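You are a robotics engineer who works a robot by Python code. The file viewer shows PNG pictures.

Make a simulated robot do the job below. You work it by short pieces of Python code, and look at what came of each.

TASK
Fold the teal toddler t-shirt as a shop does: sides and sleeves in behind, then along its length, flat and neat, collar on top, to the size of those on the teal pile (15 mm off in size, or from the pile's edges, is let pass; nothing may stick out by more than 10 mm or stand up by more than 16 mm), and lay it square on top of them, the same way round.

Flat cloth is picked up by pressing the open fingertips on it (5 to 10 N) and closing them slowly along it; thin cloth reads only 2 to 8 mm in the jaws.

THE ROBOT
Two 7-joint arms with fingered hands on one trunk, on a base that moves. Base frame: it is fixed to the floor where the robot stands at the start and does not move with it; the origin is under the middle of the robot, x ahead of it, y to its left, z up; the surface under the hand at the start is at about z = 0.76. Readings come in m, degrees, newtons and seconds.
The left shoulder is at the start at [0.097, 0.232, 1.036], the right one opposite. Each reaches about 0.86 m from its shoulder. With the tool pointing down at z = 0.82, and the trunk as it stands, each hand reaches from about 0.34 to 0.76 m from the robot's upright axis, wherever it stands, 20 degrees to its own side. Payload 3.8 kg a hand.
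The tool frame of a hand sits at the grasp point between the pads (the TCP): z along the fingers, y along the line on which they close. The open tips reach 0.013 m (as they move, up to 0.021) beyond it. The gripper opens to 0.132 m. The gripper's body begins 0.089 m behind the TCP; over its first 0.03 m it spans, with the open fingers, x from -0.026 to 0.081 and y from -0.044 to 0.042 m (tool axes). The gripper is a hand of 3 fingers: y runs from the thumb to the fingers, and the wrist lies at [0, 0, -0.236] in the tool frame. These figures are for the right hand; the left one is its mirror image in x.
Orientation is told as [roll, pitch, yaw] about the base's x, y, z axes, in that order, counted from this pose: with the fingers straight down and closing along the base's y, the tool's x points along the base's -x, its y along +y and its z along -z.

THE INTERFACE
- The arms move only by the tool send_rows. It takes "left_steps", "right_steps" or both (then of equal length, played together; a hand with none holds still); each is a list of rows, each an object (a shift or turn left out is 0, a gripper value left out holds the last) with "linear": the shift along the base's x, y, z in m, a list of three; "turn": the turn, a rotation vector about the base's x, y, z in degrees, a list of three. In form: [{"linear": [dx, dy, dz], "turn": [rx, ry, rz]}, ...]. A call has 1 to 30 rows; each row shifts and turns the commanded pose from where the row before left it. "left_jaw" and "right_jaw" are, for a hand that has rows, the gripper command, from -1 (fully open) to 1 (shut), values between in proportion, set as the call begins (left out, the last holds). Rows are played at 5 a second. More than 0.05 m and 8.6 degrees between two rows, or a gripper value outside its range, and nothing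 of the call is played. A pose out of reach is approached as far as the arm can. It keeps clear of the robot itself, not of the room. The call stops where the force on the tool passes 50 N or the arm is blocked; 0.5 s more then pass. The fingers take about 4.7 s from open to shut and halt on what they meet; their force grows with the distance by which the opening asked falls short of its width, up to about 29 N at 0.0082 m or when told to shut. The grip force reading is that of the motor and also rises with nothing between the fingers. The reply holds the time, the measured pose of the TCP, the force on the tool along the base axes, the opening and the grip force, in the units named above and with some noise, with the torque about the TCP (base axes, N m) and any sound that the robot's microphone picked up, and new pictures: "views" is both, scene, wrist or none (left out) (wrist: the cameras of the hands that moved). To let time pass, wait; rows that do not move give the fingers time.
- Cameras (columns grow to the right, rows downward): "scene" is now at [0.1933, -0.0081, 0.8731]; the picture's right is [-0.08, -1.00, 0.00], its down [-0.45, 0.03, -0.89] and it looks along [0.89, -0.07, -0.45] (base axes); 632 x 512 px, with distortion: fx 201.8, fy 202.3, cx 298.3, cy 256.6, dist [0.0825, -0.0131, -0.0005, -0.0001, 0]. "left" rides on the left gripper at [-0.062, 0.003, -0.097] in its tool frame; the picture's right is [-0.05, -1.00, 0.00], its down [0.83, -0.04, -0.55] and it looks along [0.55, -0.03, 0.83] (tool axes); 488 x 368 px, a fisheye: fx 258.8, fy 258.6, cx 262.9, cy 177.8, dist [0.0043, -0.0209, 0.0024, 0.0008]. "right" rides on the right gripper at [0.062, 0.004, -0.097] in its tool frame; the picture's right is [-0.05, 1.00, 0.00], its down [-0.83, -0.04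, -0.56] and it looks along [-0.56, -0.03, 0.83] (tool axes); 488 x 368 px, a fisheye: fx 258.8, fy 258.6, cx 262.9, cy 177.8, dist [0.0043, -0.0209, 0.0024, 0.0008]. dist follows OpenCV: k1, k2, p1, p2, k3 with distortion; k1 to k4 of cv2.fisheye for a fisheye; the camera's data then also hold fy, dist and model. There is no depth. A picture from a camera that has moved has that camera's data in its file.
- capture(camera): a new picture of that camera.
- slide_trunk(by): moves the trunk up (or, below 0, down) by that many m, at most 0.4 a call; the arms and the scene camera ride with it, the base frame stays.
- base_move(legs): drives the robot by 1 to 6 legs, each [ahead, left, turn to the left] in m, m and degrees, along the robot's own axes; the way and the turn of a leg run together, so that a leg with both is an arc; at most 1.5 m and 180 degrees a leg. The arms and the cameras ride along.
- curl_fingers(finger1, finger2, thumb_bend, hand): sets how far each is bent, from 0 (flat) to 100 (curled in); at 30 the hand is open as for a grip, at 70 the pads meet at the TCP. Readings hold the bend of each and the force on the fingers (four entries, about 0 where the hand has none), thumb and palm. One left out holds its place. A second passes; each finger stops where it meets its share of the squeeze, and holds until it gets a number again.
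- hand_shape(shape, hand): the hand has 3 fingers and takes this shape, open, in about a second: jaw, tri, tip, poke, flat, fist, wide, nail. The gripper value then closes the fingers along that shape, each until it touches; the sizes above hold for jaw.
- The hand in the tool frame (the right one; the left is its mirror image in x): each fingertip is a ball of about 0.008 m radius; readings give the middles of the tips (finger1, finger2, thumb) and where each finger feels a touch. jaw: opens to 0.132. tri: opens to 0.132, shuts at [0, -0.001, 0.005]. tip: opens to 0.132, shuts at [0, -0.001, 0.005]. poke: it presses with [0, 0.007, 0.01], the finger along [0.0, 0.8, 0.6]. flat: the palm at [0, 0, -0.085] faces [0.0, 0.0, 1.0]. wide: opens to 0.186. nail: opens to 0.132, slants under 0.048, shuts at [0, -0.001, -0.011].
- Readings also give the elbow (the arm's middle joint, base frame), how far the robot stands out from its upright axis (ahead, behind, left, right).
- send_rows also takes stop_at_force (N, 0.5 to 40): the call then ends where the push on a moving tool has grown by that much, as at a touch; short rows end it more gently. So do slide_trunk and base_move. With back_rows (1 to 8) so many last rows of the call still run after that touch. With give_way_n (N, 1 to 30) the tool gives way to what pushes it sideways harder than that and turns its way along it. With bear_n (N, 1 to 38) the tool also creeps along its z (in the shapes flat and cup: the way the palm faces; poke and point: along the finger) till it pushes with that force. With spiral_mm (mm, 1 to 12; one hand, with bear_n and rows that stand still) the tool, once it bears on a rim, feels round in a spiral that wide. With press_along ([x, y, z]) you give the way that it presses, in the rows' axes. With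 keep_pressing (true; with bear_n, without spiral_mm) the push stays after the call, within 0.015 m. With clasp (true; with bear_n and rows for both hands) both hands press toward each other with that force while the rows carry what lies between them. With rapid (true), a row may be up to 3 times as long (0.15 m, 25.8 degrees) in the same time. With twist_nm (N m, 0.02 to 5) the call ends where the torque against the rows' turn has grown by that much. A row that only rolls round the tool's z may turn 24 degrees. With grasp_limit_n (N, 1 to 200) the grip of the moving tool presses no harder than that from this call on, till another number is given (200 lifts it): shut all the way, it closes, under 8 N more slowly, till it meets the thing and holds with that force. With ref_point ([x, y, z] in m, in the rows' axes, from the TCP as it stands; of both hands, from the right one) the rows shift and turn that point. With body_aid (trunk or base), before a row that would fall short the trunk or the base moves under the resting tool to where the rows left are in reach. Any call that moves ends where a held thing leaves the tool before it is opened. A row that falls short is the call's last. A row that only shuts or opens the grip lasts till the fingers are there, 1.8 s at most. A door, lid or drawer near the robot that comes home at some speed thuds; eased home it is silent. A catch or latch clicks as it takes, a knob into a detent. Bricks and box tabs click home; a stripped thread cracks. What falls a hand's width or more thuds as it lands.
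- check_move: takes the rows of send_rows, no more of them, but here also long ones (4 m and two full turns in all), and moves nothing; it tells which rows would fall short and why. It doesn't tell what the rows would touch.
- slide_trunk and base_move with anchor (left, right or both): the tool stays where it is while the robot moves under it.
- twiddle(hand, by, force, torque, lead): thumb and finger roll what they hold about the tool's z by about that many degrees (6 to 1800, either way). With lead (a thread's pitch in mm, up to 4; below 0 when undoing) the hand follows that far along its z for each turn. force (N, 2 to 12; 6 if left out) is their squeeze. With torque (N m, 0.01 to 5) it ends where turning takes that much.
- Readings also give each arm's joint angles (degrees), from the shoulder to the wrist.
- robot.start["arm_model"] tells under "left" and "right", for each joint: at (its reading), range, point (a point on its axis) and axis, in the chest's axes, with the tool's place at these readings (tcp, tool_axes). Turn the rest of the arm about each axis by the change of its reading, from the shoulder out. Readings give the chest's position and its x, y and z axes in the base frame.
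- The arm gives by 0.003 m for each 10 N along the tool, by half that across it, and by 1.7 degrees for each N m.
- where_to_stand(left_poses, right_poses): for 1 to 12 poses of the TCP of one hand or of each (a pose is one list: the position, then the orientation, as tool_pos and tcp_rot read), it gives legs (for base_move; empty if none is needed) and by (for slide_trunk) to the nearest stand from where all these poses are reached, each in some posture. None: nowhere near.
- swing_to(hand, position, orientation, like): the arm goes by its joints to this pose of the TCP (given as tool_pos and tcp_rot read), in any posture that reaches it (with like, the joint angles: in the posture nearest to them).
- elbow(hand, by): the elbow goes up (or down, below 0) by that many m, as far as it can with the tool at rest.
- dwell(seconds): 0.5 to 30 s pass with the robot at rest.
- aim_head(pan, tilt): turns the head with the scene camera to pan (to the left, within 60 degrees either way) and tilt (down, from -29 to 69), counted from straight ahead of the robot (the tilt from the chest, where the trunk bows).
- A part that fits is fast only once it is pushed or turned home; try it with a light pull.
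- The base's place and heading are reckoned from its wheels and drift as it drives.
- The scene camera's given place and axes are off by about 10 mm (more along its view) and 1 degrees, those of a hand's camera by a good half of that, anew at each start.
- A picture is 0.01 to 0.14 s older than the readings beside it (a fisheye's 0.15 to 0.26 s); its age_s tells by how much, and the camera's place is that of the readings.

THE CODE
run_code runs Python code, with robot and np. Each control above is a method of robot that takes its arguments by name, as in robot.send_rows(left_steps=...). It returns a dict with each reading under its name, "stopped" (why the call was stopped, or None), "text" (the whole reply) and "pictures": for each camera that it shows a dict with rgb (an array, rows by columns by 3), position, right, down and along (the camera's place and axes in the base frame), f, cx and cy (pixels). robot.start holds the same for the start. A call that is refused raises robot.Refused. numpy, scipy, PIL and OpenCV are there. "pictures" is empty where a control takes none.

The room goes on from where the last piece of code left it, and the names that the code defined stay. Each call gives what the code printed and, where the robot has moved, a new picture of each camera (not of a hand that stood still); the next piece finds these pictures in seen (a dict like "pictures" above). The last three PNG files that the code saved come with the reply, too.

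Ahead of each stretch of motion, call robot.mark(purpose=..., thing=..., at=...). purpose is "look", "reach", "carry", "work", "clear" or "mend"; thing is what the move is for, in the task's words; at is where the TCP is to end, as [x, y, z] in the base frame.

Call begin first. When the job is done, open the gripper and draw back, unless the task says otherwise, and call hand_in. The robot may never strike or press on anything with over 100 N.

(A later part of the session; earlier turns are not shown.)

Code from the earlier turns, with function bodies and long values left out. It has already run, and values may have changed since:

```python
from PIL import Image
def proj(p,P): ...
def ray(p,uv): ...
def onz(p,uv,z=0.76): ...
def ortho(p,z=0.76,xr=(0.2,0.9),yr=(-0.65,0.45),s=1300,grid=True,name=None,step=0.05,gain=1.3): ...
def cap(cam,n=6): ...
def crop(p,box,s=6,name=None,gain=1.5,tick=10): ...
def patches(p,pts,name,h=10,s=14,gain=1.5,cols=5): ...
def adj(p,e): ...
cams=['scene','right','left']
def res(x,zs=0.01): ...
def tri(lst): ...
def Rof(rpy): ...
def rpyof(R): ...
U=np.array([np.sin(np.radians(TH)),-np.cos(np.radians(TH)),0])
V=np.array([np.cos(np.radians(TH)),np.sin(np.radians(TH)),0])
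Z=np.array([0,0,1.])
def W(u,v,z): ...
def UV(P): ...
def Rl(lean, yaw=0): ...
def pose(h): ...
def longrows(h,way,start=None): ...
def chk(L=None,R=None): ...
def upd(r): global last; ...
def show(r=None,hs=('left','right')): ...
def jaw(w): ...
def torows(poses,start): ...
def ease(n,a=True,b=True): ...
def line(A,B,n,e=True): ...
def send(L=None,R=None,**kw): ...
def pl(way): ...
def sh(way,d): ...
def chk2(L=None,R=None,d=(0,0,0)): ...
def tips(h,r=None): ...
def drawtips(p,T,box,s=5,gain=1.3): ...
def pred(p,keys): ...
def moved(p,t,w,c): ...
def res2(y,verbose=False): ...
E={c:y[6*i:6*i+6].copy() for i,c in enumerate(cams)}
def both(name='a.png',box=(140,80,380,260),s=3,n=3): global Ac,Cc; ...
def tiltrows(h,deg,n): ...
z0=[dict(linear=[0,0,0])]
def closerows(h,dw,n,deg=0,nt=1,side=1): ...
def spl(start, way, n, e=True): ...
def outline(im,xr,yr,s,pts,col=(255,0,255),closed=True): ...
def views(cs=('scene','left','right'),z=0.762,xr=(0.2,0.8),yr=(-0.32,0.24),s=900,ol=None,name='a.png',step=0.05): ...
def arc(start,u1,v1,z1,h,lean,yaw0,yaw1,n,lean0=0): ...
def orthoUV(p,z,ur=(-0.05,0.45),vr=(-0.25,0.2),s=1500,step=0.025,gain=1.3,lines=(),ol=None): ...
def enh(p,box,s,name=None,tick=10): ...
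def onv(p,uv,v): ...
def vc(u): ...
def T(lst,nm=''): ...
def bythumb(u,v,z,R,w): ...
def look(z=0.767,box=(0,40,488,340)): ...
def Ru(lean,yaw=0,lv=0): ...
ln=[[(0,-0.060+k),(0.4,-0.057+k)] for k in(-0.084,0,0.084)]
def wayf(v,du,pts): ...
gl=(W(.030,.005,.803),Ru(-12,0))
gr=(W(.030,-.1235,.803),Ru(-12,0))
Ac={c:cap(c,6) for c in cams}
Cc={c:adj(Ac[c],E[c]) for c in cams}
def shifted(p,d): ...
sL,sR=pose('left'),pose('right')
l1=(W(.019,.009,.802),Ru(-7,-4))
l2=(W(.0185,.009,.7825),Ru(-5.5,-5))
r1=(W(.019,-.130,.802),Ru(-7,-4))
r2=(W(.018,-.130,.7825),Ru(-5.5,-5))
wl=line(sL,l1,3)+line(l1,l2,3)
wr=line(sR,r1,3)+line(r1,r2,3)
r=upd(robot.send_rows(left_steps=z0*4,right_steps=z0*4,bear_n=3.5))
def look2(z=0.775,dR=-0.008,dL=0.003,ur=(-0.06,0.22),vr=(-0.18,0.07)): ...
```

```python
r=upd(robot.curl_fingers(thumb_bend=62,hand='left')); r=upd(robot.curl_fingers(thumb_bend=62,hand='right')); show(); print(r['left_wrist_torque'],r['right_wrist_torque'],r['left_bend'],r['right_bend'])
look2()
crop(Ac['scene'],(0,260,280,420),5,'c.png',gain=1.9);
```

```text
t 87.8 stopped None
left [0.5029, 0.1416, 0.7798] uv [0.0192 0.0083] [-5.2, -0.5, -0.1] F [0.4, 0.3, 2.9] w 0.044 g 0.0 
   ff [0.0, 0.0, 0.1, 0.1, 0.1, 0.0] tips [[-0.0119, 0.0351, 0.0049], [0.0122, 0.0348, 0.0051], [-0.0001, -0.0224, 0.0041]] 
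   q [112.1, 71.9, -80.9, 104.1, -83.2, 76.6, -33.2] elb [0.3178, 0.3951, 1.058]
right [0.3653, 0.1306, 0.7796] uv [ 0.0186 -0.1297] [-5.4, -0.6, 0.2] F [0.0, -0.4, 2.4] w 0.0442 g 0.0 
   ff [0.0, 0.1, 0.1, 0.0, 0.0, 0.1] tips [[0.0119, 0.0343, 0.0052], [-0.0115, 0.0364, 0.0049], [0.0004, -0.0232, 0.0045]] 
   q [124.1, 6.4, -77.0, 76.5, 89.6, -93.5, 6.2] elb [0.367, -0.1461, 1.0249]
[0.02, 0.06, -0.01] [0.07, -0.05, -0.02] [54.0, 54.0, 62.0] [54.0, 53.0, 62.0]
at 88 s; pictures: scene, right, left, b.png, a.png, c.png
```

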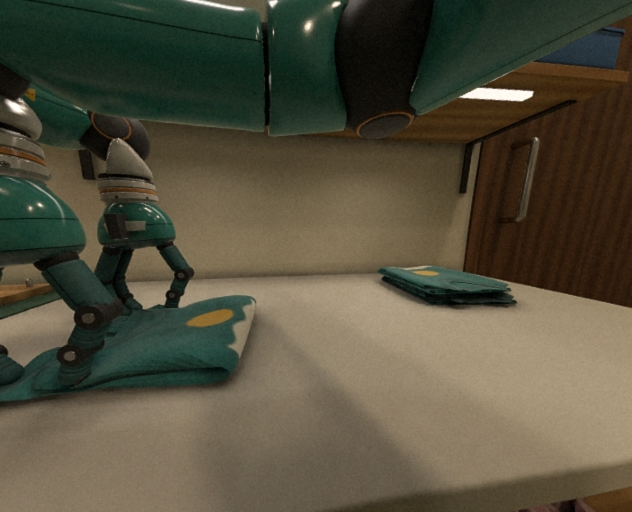

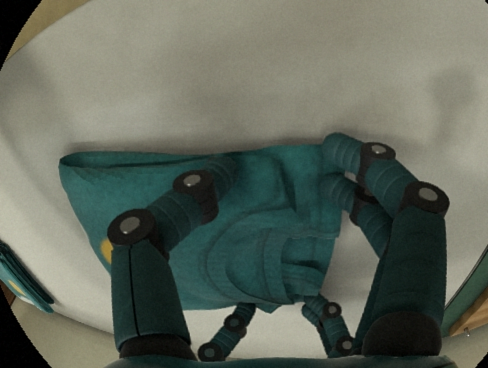

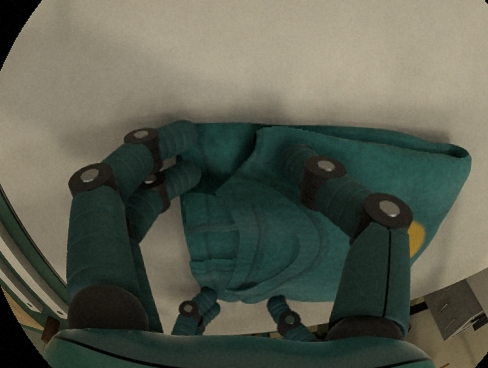

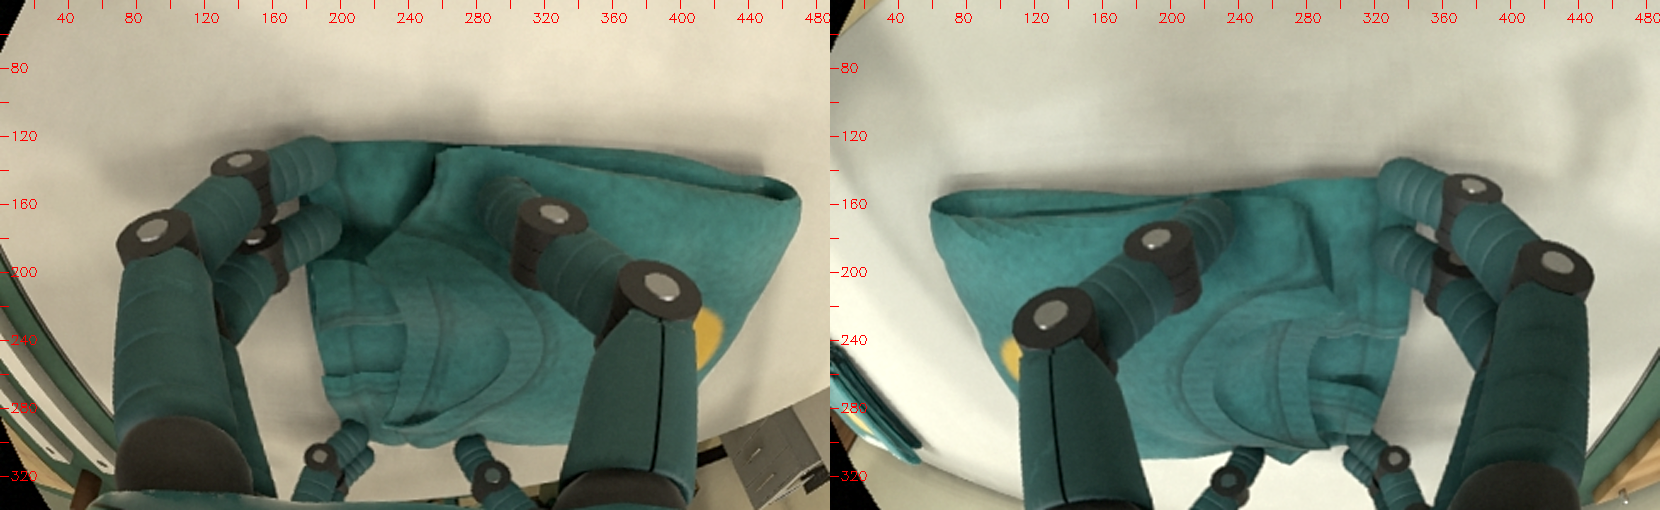

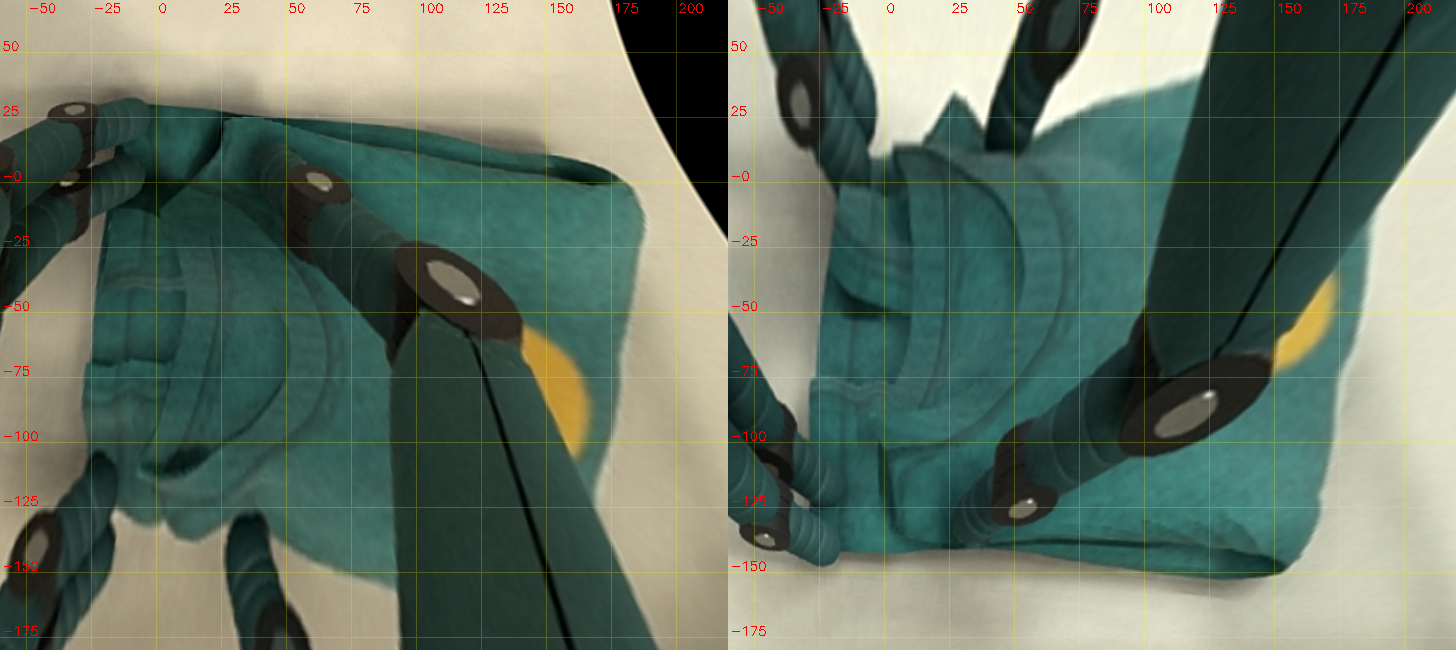

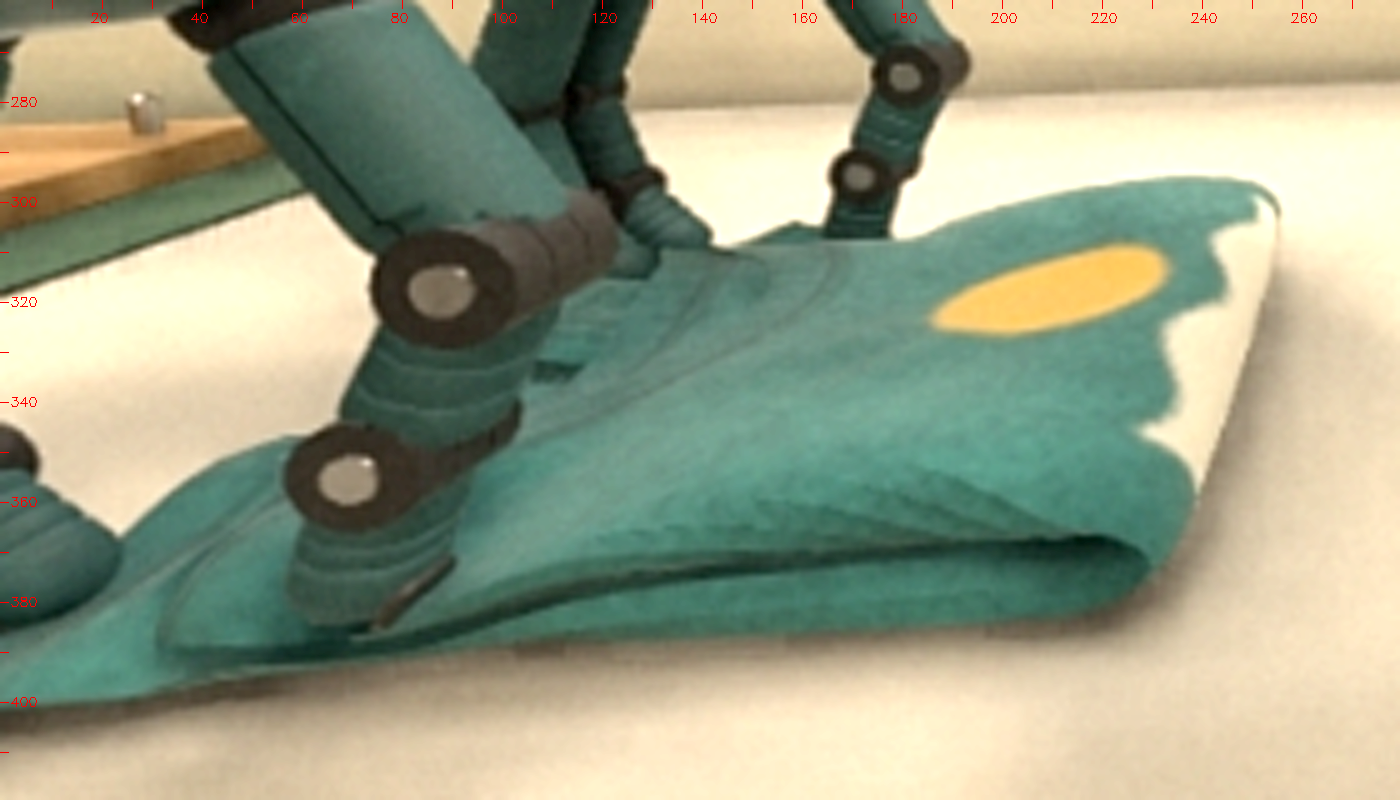

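```python
r=upd(robot.curl_fingers(thumb_bend=71,hand='left')); r=upd(robot.curl_fingers(thumb_bend=70,hand='right')); show(); print(r['left_wrist_torque'],r['right_wrist_torque'],r['left_bend'],r['right_bend'])
look2()
crop(Ac['scene'],(0,260,280,420),5,'c.png',gain=1.9);
```

```text
t 89.8 stopped None
left [0.5029, 0.1416, 0.7799] uv [0.0192 0.0083] [-5.2, -0.5, -0.1] F [0.2, 0.0, 3.2] w 0.0293 g 0.1 
   ff [0.0, 0.0, 0.1, 0.0, 0.0, 0.0] tips [[-0.0119, 0.0351, 0.0049], [0.0122, 0.0348, 0.0051], [0.0005, -0.0084, 0.0033]] 
   q [112.1, 71.9, -80.9, 104.1, -83.2, 76.6, -33.2] elb [0.3178, 0.3951, 1.058]
right [0.3653, 0.1306, 0.7796] uv [ 0.0186 -0.1297] [-5.4, -0.6, 0.2] F [0.0, -0.4, 2.5] w 0.031 g 0.0 
   ff [0.0, 0.0, 0.0, 0.0, 0.0, 0.0] tips [[0.0119, 0.0343, 0.0052], [-0.0115, 0.0364, 0.0049], [0.0004, -0.0082, 0.0032]] 
   q [124.1, 6.4, -77.0, 76.5, 89.6, -93.5, 6.2] elb [0.367, -0.1461, 1.0249]
[0.06, 0.04, -0.01] [0.05, -0.06, -0.01] [54.0, 54.0, 71.0] [54.0, 53.0, 70.0]
at 90 s; pictures: scene, right, left, b.png, a.png, c.png
```

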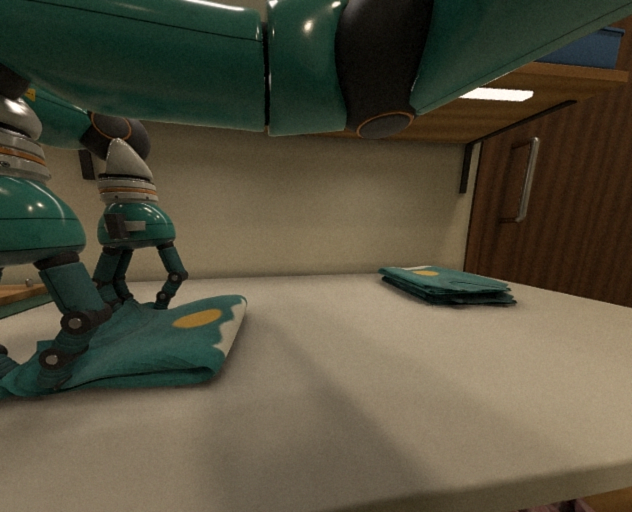

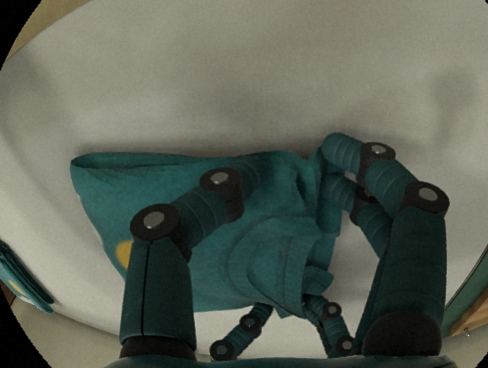

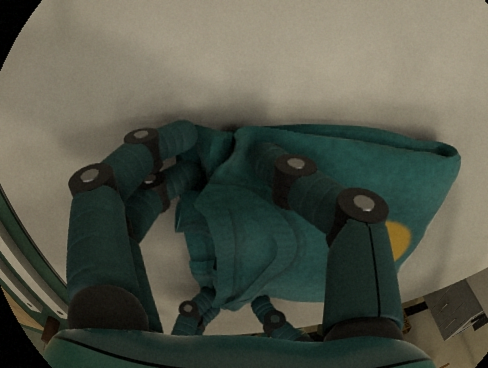

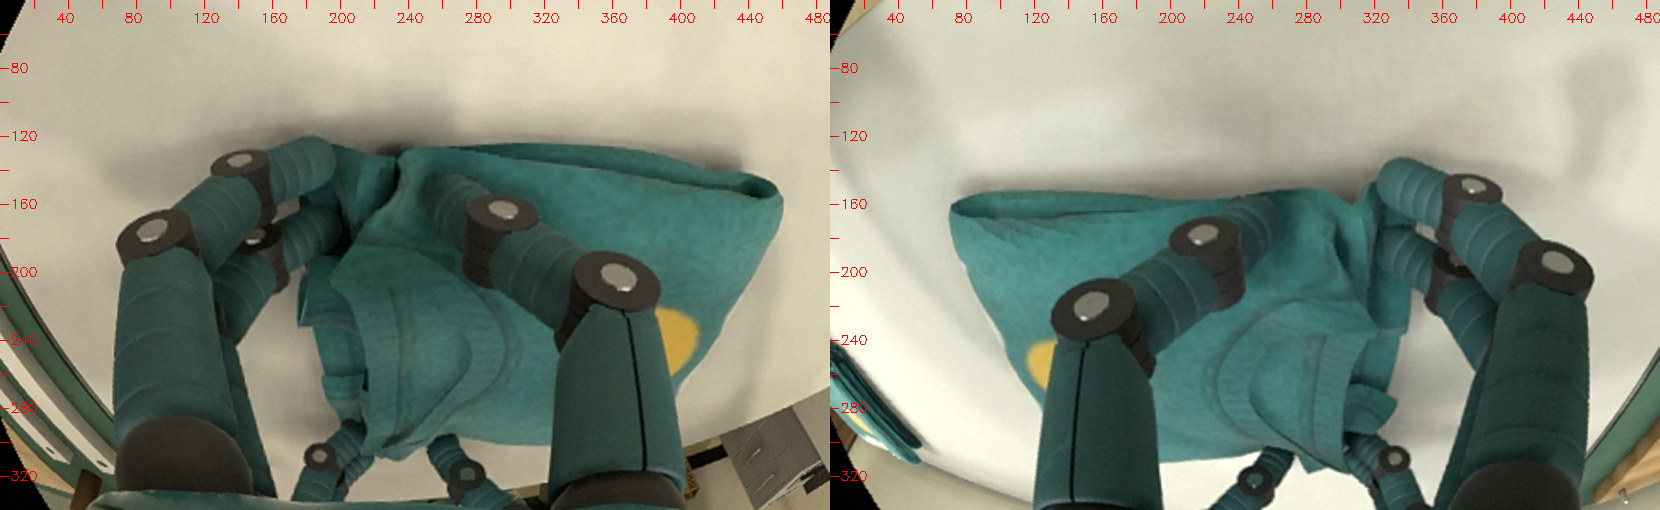

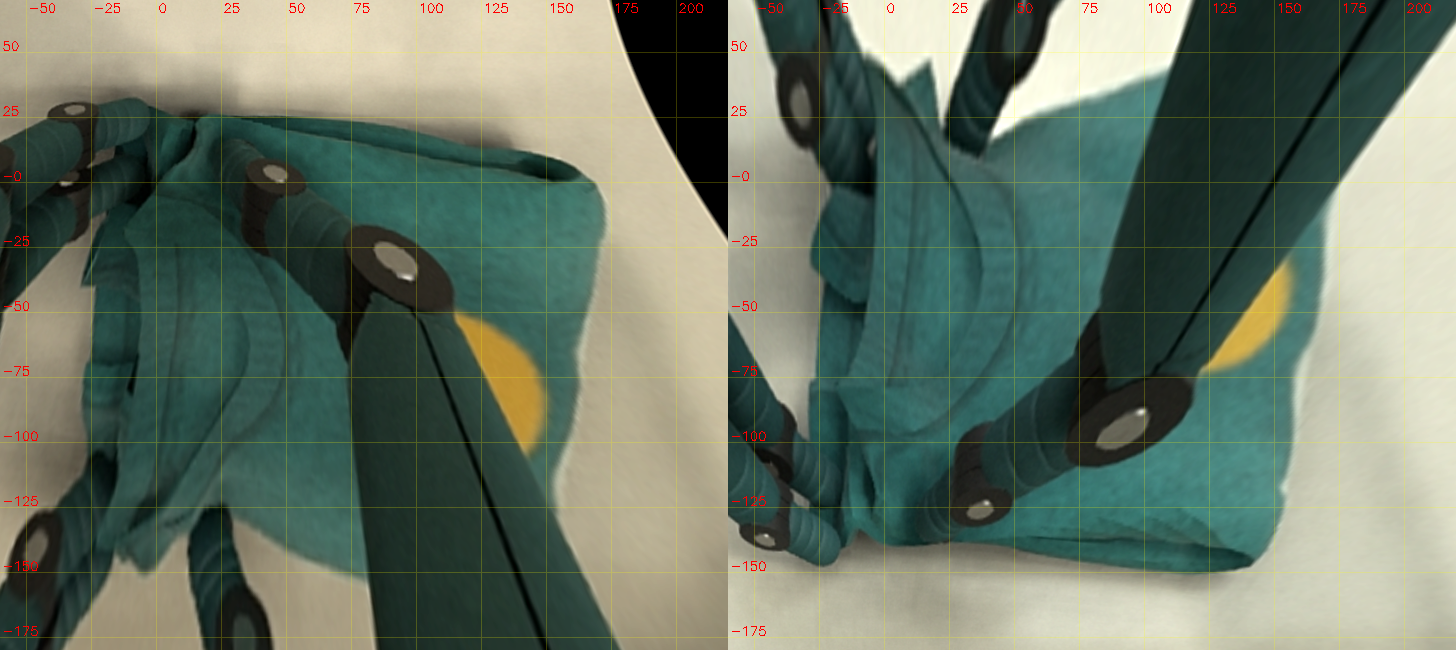

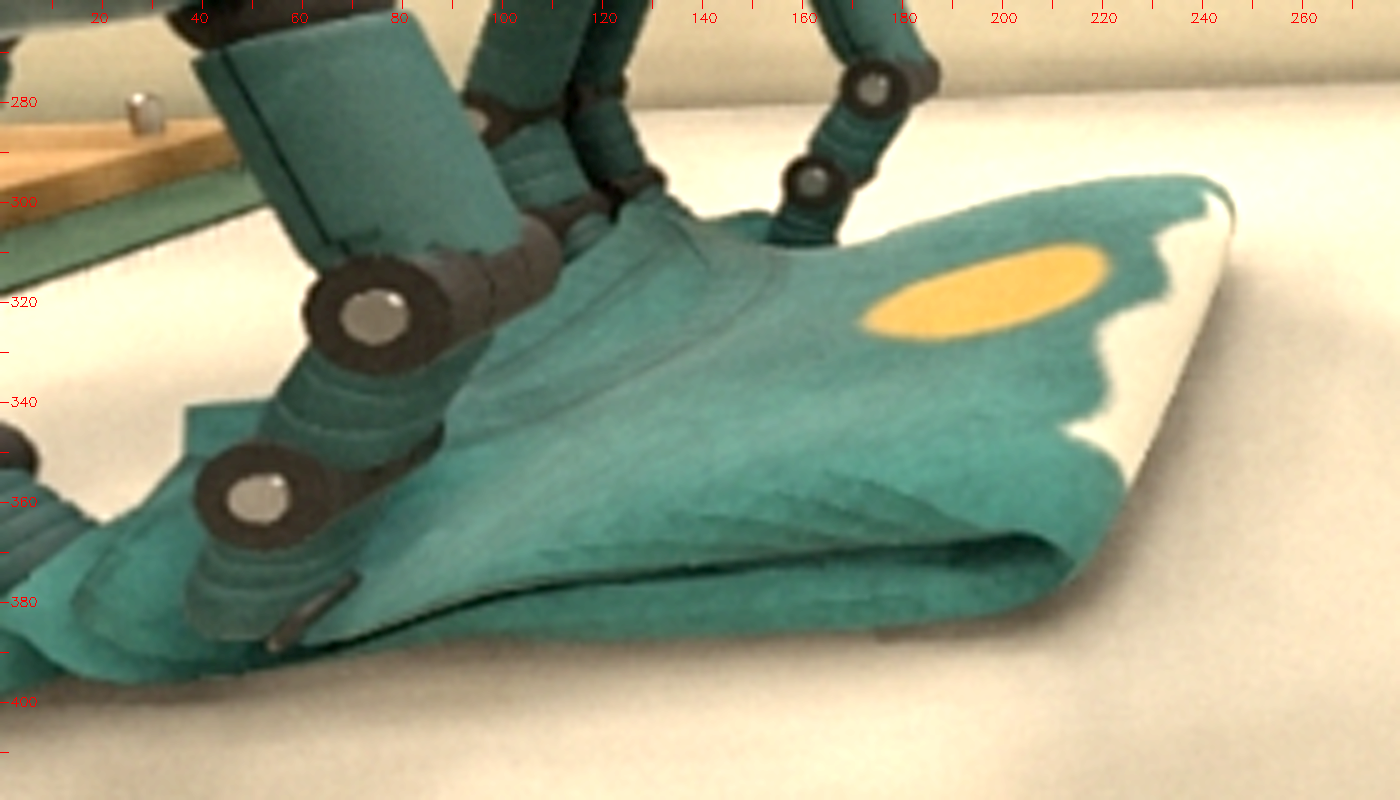

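```python
robot.mark(purpose='mend',thing='ruck in the hem of the teal t-shirt',at=[float(a) for a in pose('right')[0]])
r=upd(robot.curl_fingers(thumb_bend=61,hand='left')); r=upd(robot.curl_fingers(thumb_bend=61,hand='right')); show(); print(r['left_wrist_torque'],r['right_wrist_torque'],r['left_bend'],r['right_bend'])
look2()
crop(Ac['scene'],(0,260,280,420),5,'c.png',gain=1.9);
```

```text
t 91.8 stopped None
left [0.5029, 0.1418, 0.7798] uv [0.019  0.0083] [-5.1, -0.5, -0.1] F [0.5, 0.3, 3.1] w 0.0445 g 0.0 
   ff [0.1, 0.1, 0.0, 0.0, 0.1, 0.1] tips [[-0.0119, 0.0351, 0.0049], [0.0122, 0.0348, 0.0051], [-0.0001, -0.0231, 0.0033]] 
   q [112.1, 71.9, -80.9, 104.1, -83.2, 76.6, -33.2] elb [0.3178, 0.3951, 1.058]
right [0.3653, 0.1307, 0.7795] uv [ 0.0185 -0.1297] [-5.4, -0.6, 0.2] F [0.0, 0.0, 2.2] w 0.045 g 0.1 
   ff [0.0, 0.0, 0.0, 0.0, 0.1, 0.0] tips [[0.0119, 0.0343, 0.0052], [-0.0115, 0.0364, 0.0049], [0.0003, -0.024, 0.0045]] 
   q [124.1, 6.4, -77.0, 76.5, 89.5, -93.5, 6.2] elb [0.367, -0.1461, 1.0249]
[0.06, 0.07, -0.01] [0.08, -0.05, -0.02] [54.0, 54.0, 61.0] [54.0, 53.0, 61.0]
at 92 s; pictures: scene, right, left, b.png, a.png, c.png
```

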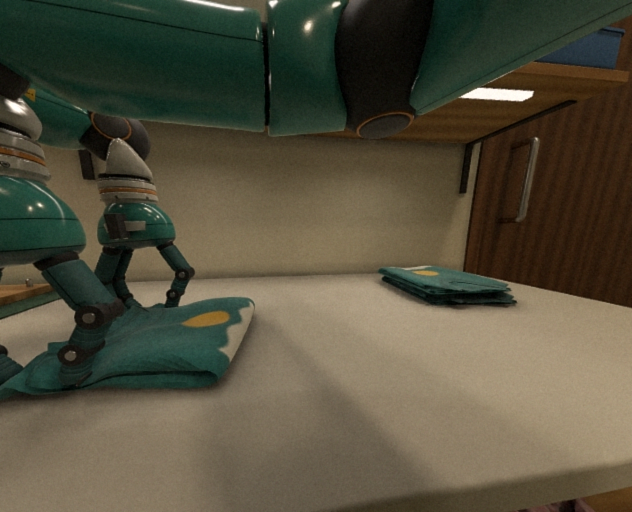

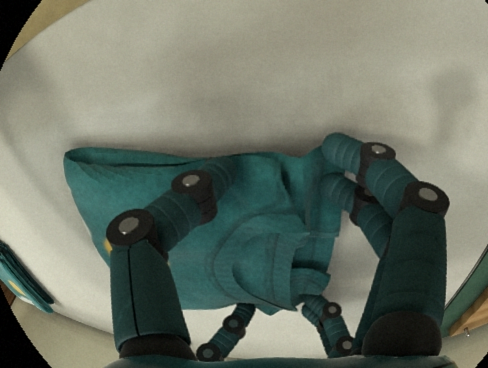

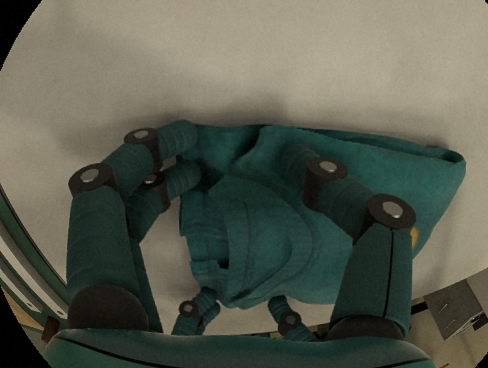

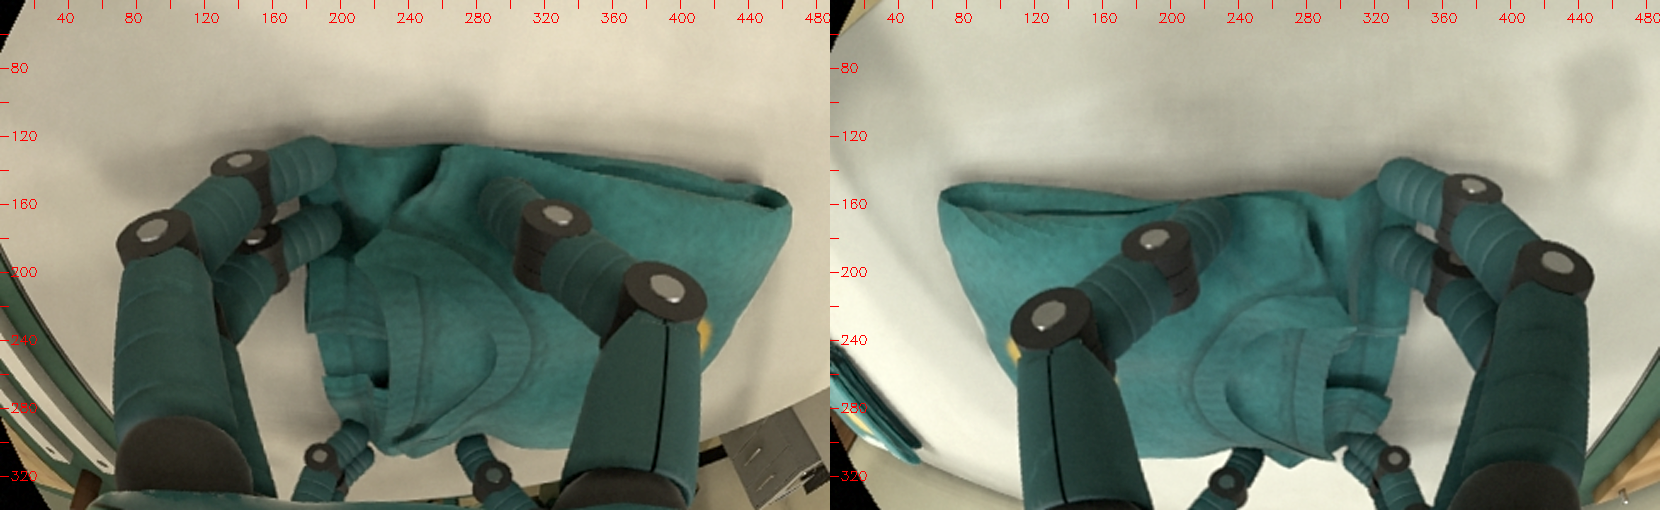

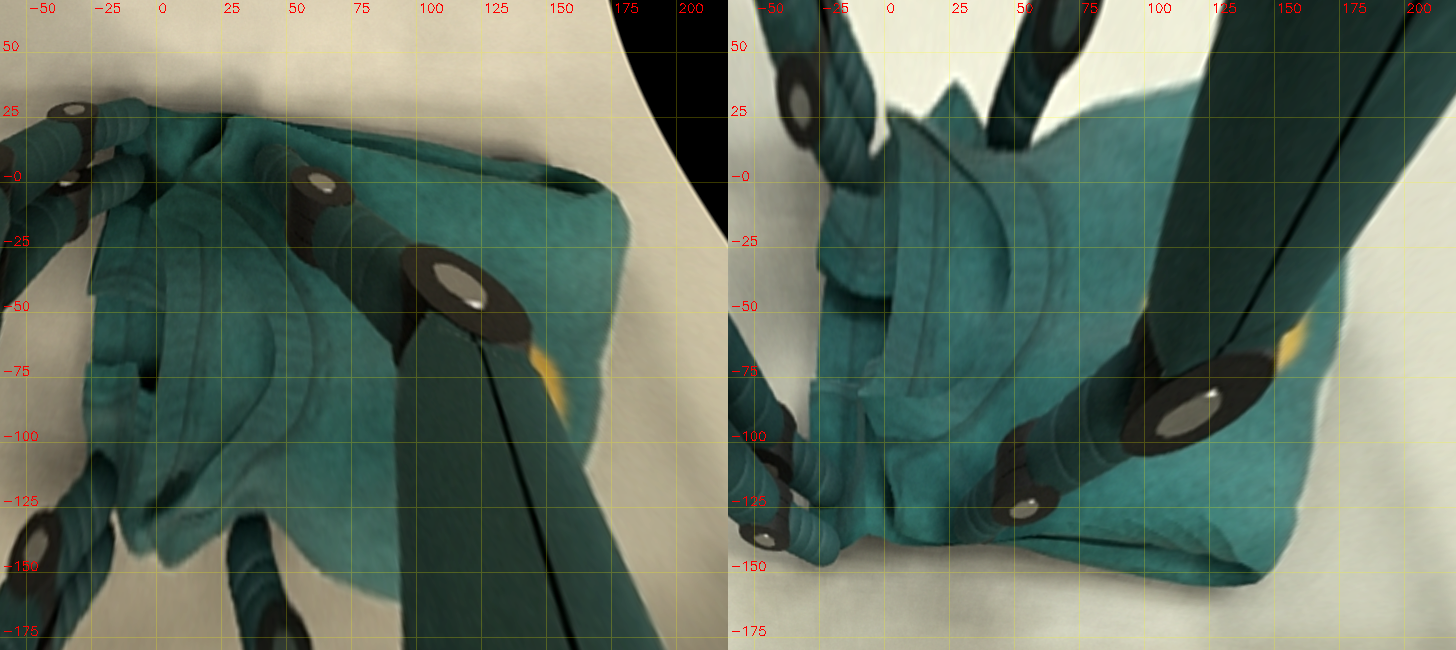

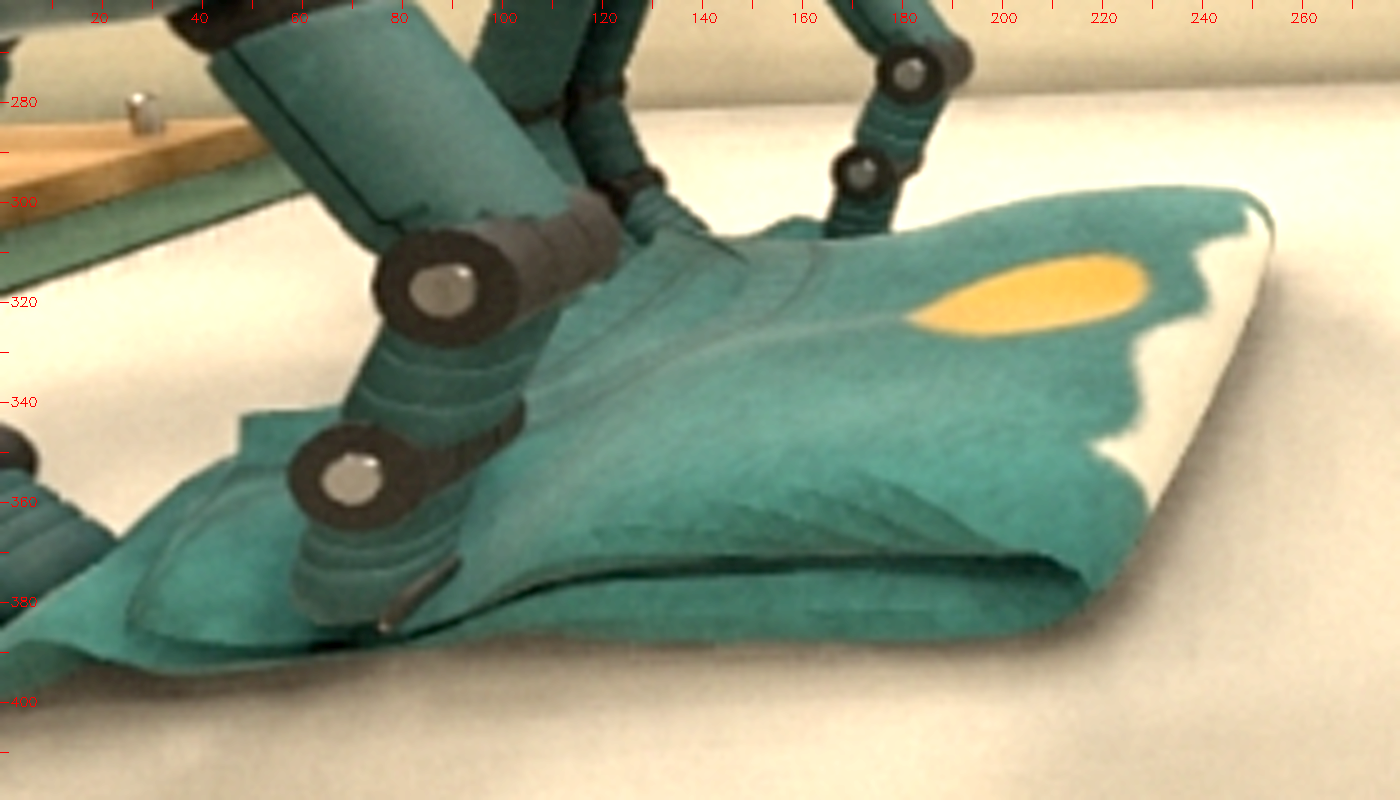

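```python
r=upd(robot.curl_fingers(finger1=50,finger2=50,hand='left')); r=upd(robot.curl_fingers(finger1=49,finger2=49,hand='right')); show()
sL,sR=pose('left'),pose('right')
l1=(sL[0]+0.03*Z,sL[1]); r1=(sR[0]+0.03*Z,sR[1])
l2=(W(.075,.003,.835),Ru(-2,-7)); r2=(W(.065,-.125,.835),Ru(-2,-7))
wl=spl(sL,[l1,l2],7); wr=spl(sR,[r1,r2],7)
chk2(wl,wr)
robot.mark(purpose='reach',thing='fold of the teal t-shirt',at=[float(a) for a in r2[0]])
send(wl[:3],wr[:3]); send(wl[3:],wr[3:],left_jaw=jaw(0.09),right_jaw=jaw(0.09)); show()
look2(0.778)
crop(Ac['scene'],(0,260,280,420),5,'c.png',gain=1.9);
```

```text
t 94.2 stopped None
left [0.5028, 0.1415, 0.7798] uv [0.0193 0.0082] [-5.1, -0.5, -0.1] F [0.0, -0.4, 2.9] w 0.05 g 0.1 
   ff [0.1, 0.0, 0.0, 0.0, 0.1, 0.0] tips [[-0.0115, 0.0408, 0.0045], [0.0119, 0.039, 0.0054], [-0.0001, -0.0231, 0.0033]] 
   q [112.1, 71.8, -80.9, 104.1, -83.2, 76.6, -33.2] elb [0.3178, 0.3951, 1.058]
right [0.3652, 0.1306, 0.7796] uv [ 0.0186 -0.1298] [-5.4, -0.6, 0.2] F [-0.3, -0.4, 2.3] w 0.052 g 0.1 
   ff [0.0, 0.0, 0.0, 0.1, 0.0, 0.0] tips [[0.0118, 0.0423, 0.0047], [-0.0125, 0.0408, 0.0052], [0.0003, -0.024, 0.0045]] 
   q [124.0, 6.5, -77.0, 76.5, 89.5, -93.5, 6.2] elb [0.367, -0.1461, 1.0249]
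   every row is in reach
t 96.8 stopped None
left [0.5027, 0.0853, 0.8345] uv [0.0752 0.0034] [-2.1, -0.5, -2.2] F [0.1, 0.4, -0.2] w 0.0885 g 0.2 
   ff [0.0, 0.0, 0.0, 0.1, 0.0, 0.1] tips [[-0.0122, 0.0528, 0.0048], [0.0123, 0.0529, 0.0068], [0.0, -0.0543, 0.0048]] 
   q [119.5, 63.4, -78.4, 101.5, -81.0, 85.7, -27.6] elb [0.3471, 0.35, 1.0778]
right [0.3742, 0.0842, 0.8348] uv [ 0.0656 -0.1247] [-2.1, -0.2, -2.1] F [0.2, 0.1, 0.3] w 0.0882 g 0.1 
   ff [0.1, 0.1, 0.0, 0.0, 0.0, 0.0] tips [[0.0124, 0.0514, 0.0042], [-0.0124, 0.0523, 0.0049], [-0.0002, -0.0544, 0.0052]] 
   q [124.4, 18.0, -70.9, 89.4, 92.4, -96.6, 10.5] elb [0.387, -0.205, 1.047]
at 97 s; pictures: scene, right, left, b.png, a.png, c.png
```

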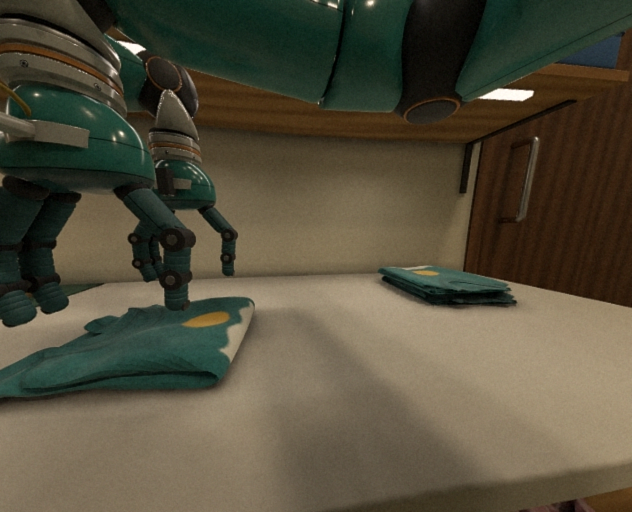

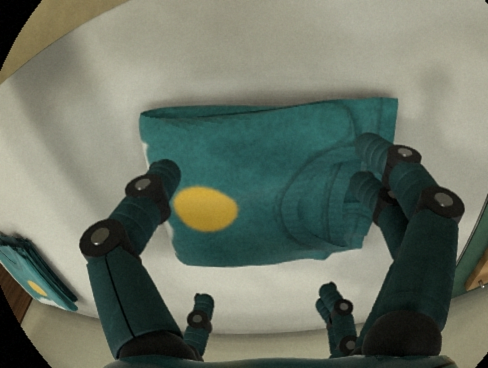

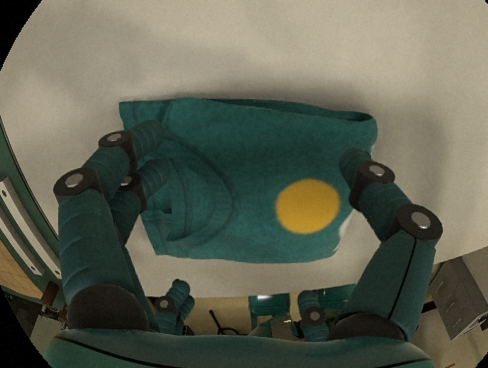

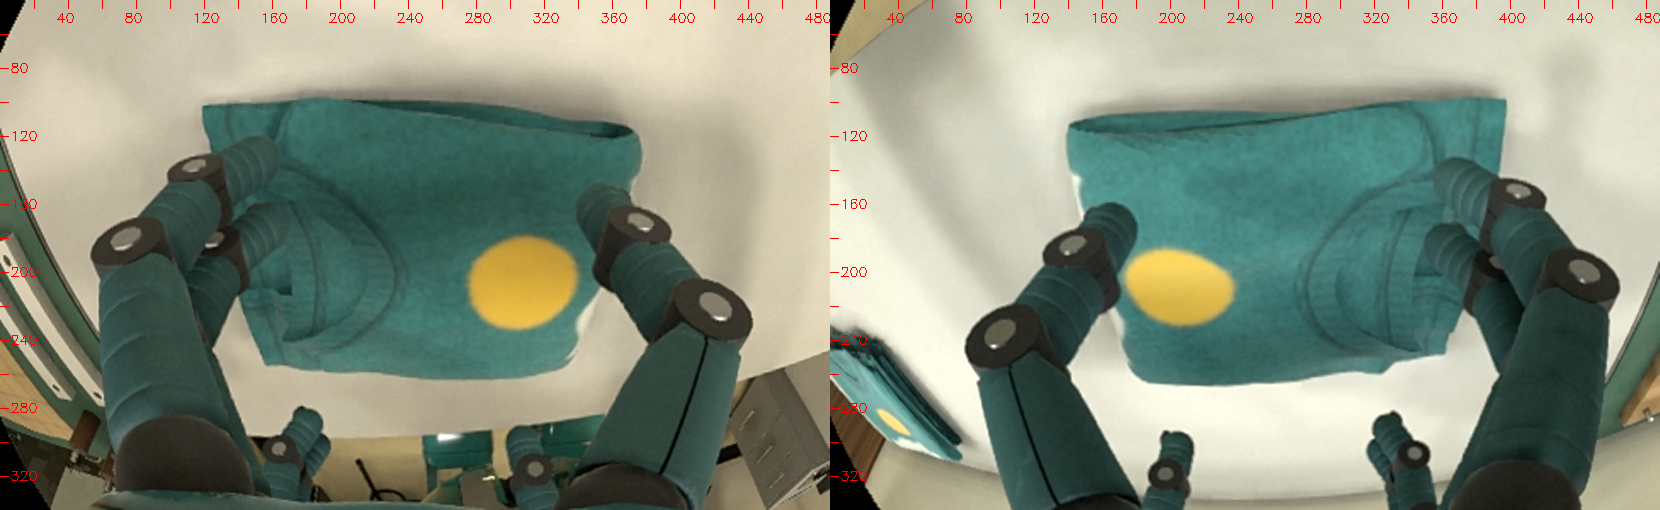

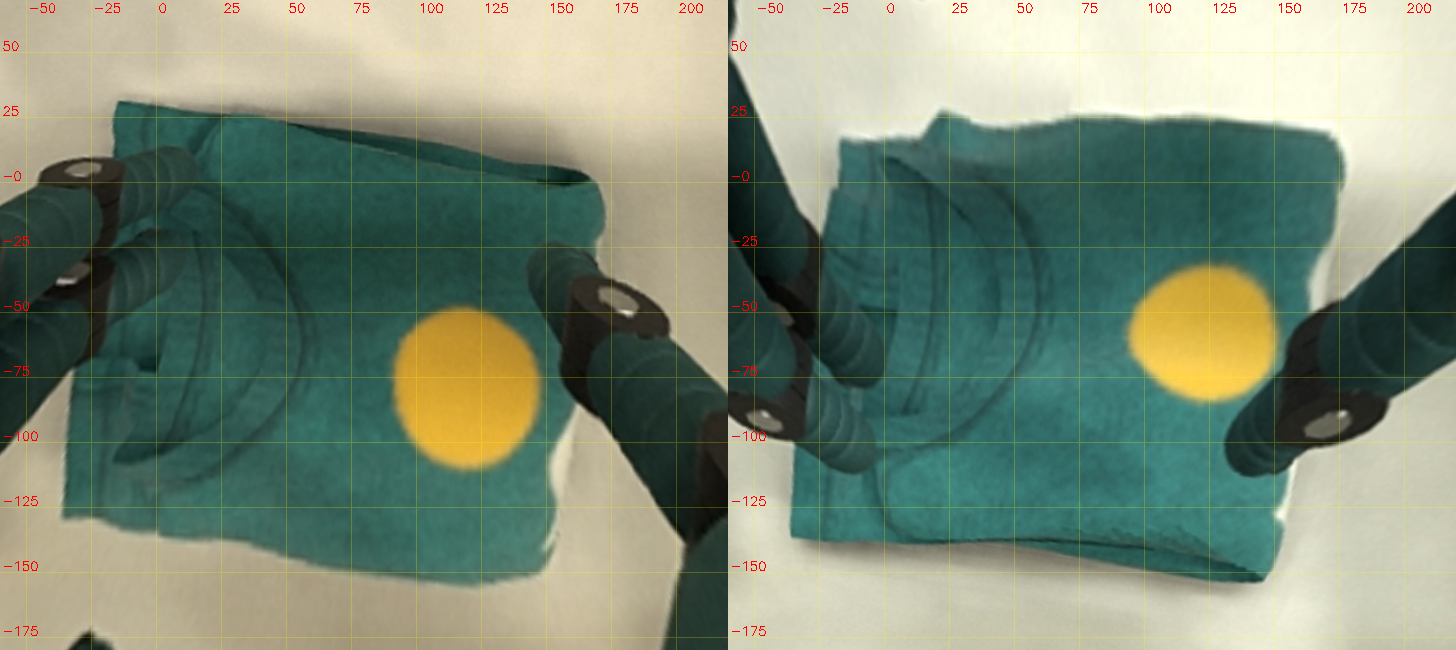

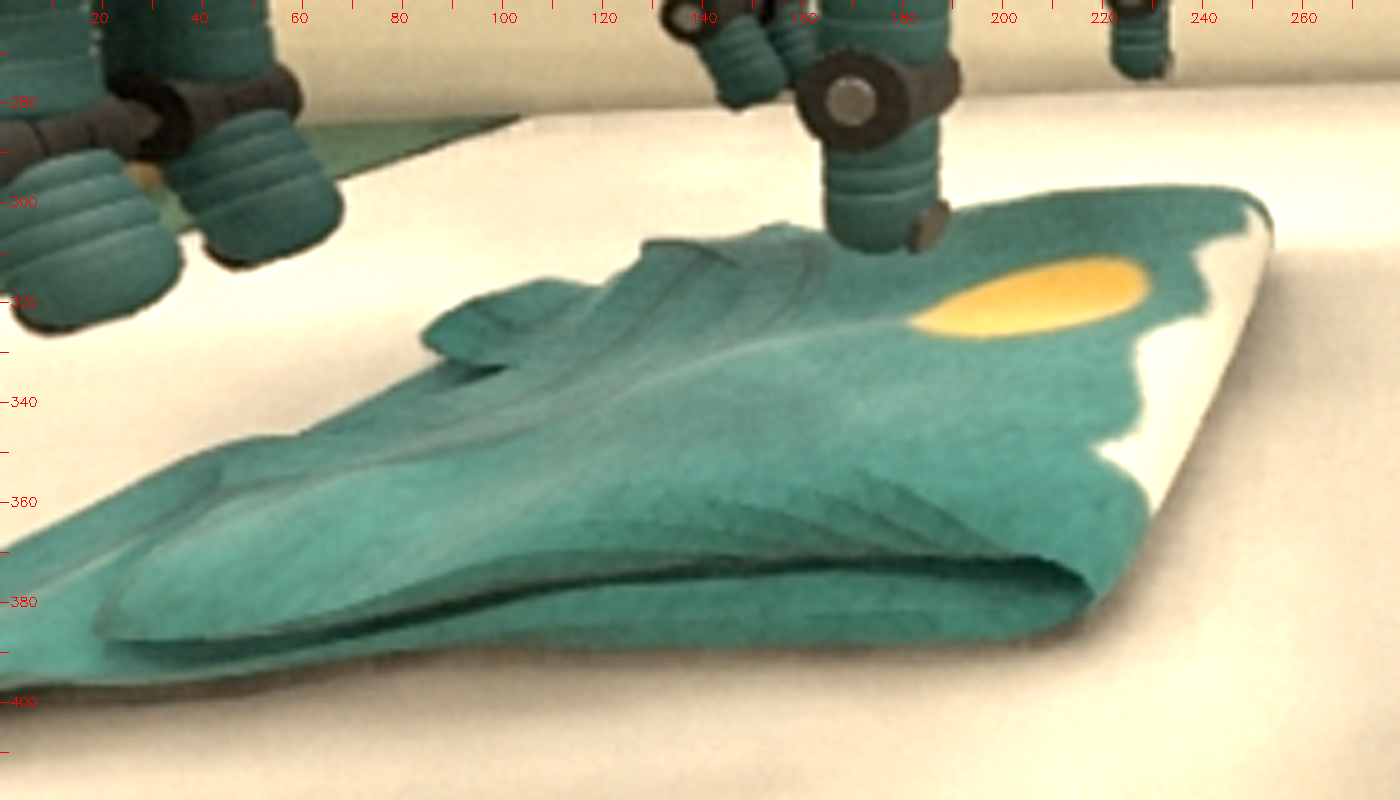

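```python
Ac={c:cap(c,8) for c in cams}; Cc={c:adj(Ac[c],E[c]) for c in cams}
Cc['right']=shifted(Cc['right'],-0.008*U+0.002*V); Cc['left']=shifted(Cc['left'],0.003*U)
Image.fromarray(np.vstack([enh(Ac['left'],(110,85,390,275),4,tick=10),enh(Ac['right'],(130,85,410,275),4,tick=10)])).save('a.png')
T([('left',(119,102)),('right',(362,247))],'hem far')
T([('left',(156,254)),('right',(398,98))],'hem near')
T([('left',(177,99)),('right',(327,259))],'shoulder far')
T([('left',(168,240)),('right',(365,156))],'tip near')
T([('left',(307,206)),('right',(205,208.5)),('scene',(206,319))],'sun')
T([('left',(237,202)),('right',(275,202))],'neck seam')
T([('right',(140,114)),('scene',(219,378))],'fold near')
T([('left',(375,120)),('scene',(254,305))],'fold far')
```

```text
hem far [-0.0214  0.0288] 0.7672 [array([-0.7,  0.1]), array([-0.5, -0.2])]
hem near [-0.0392 -0.1345] 0.7727 [array([ 0.1, -0. ]), array([0.1, 0. ])]
shoulder far [0.0241 0.0254] 0.7772 [array([-7.9,  1.1]), array([-5.2, -0.8])]
tip near [-0.0089 -0.0978] 0.7869 [array([ 0.1, -0. ]), array([0.1, 0. ])]
sun [ 0.1176 -0.0687] 0.7857 [array([ 0.8, -1.2]), array([ 0.1, -2.4]), array([-0.3, -1.6])]
neck seam [ 0.0609 -0.0622] 0.7823 [array([0.4, 0. ]), array([0.4, 0. ])]
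fold near [ 0.1521 -0.1507] 0.7654 [array([ 1.4, -2. ]), array([ 1.7, -2.1])]
fold far [ 0.1724 -0.0031] 0.7724 [array([ 0.2, -0. ]), array([-0.1,  0.1])]
at 97 s; pictures: a.png
```

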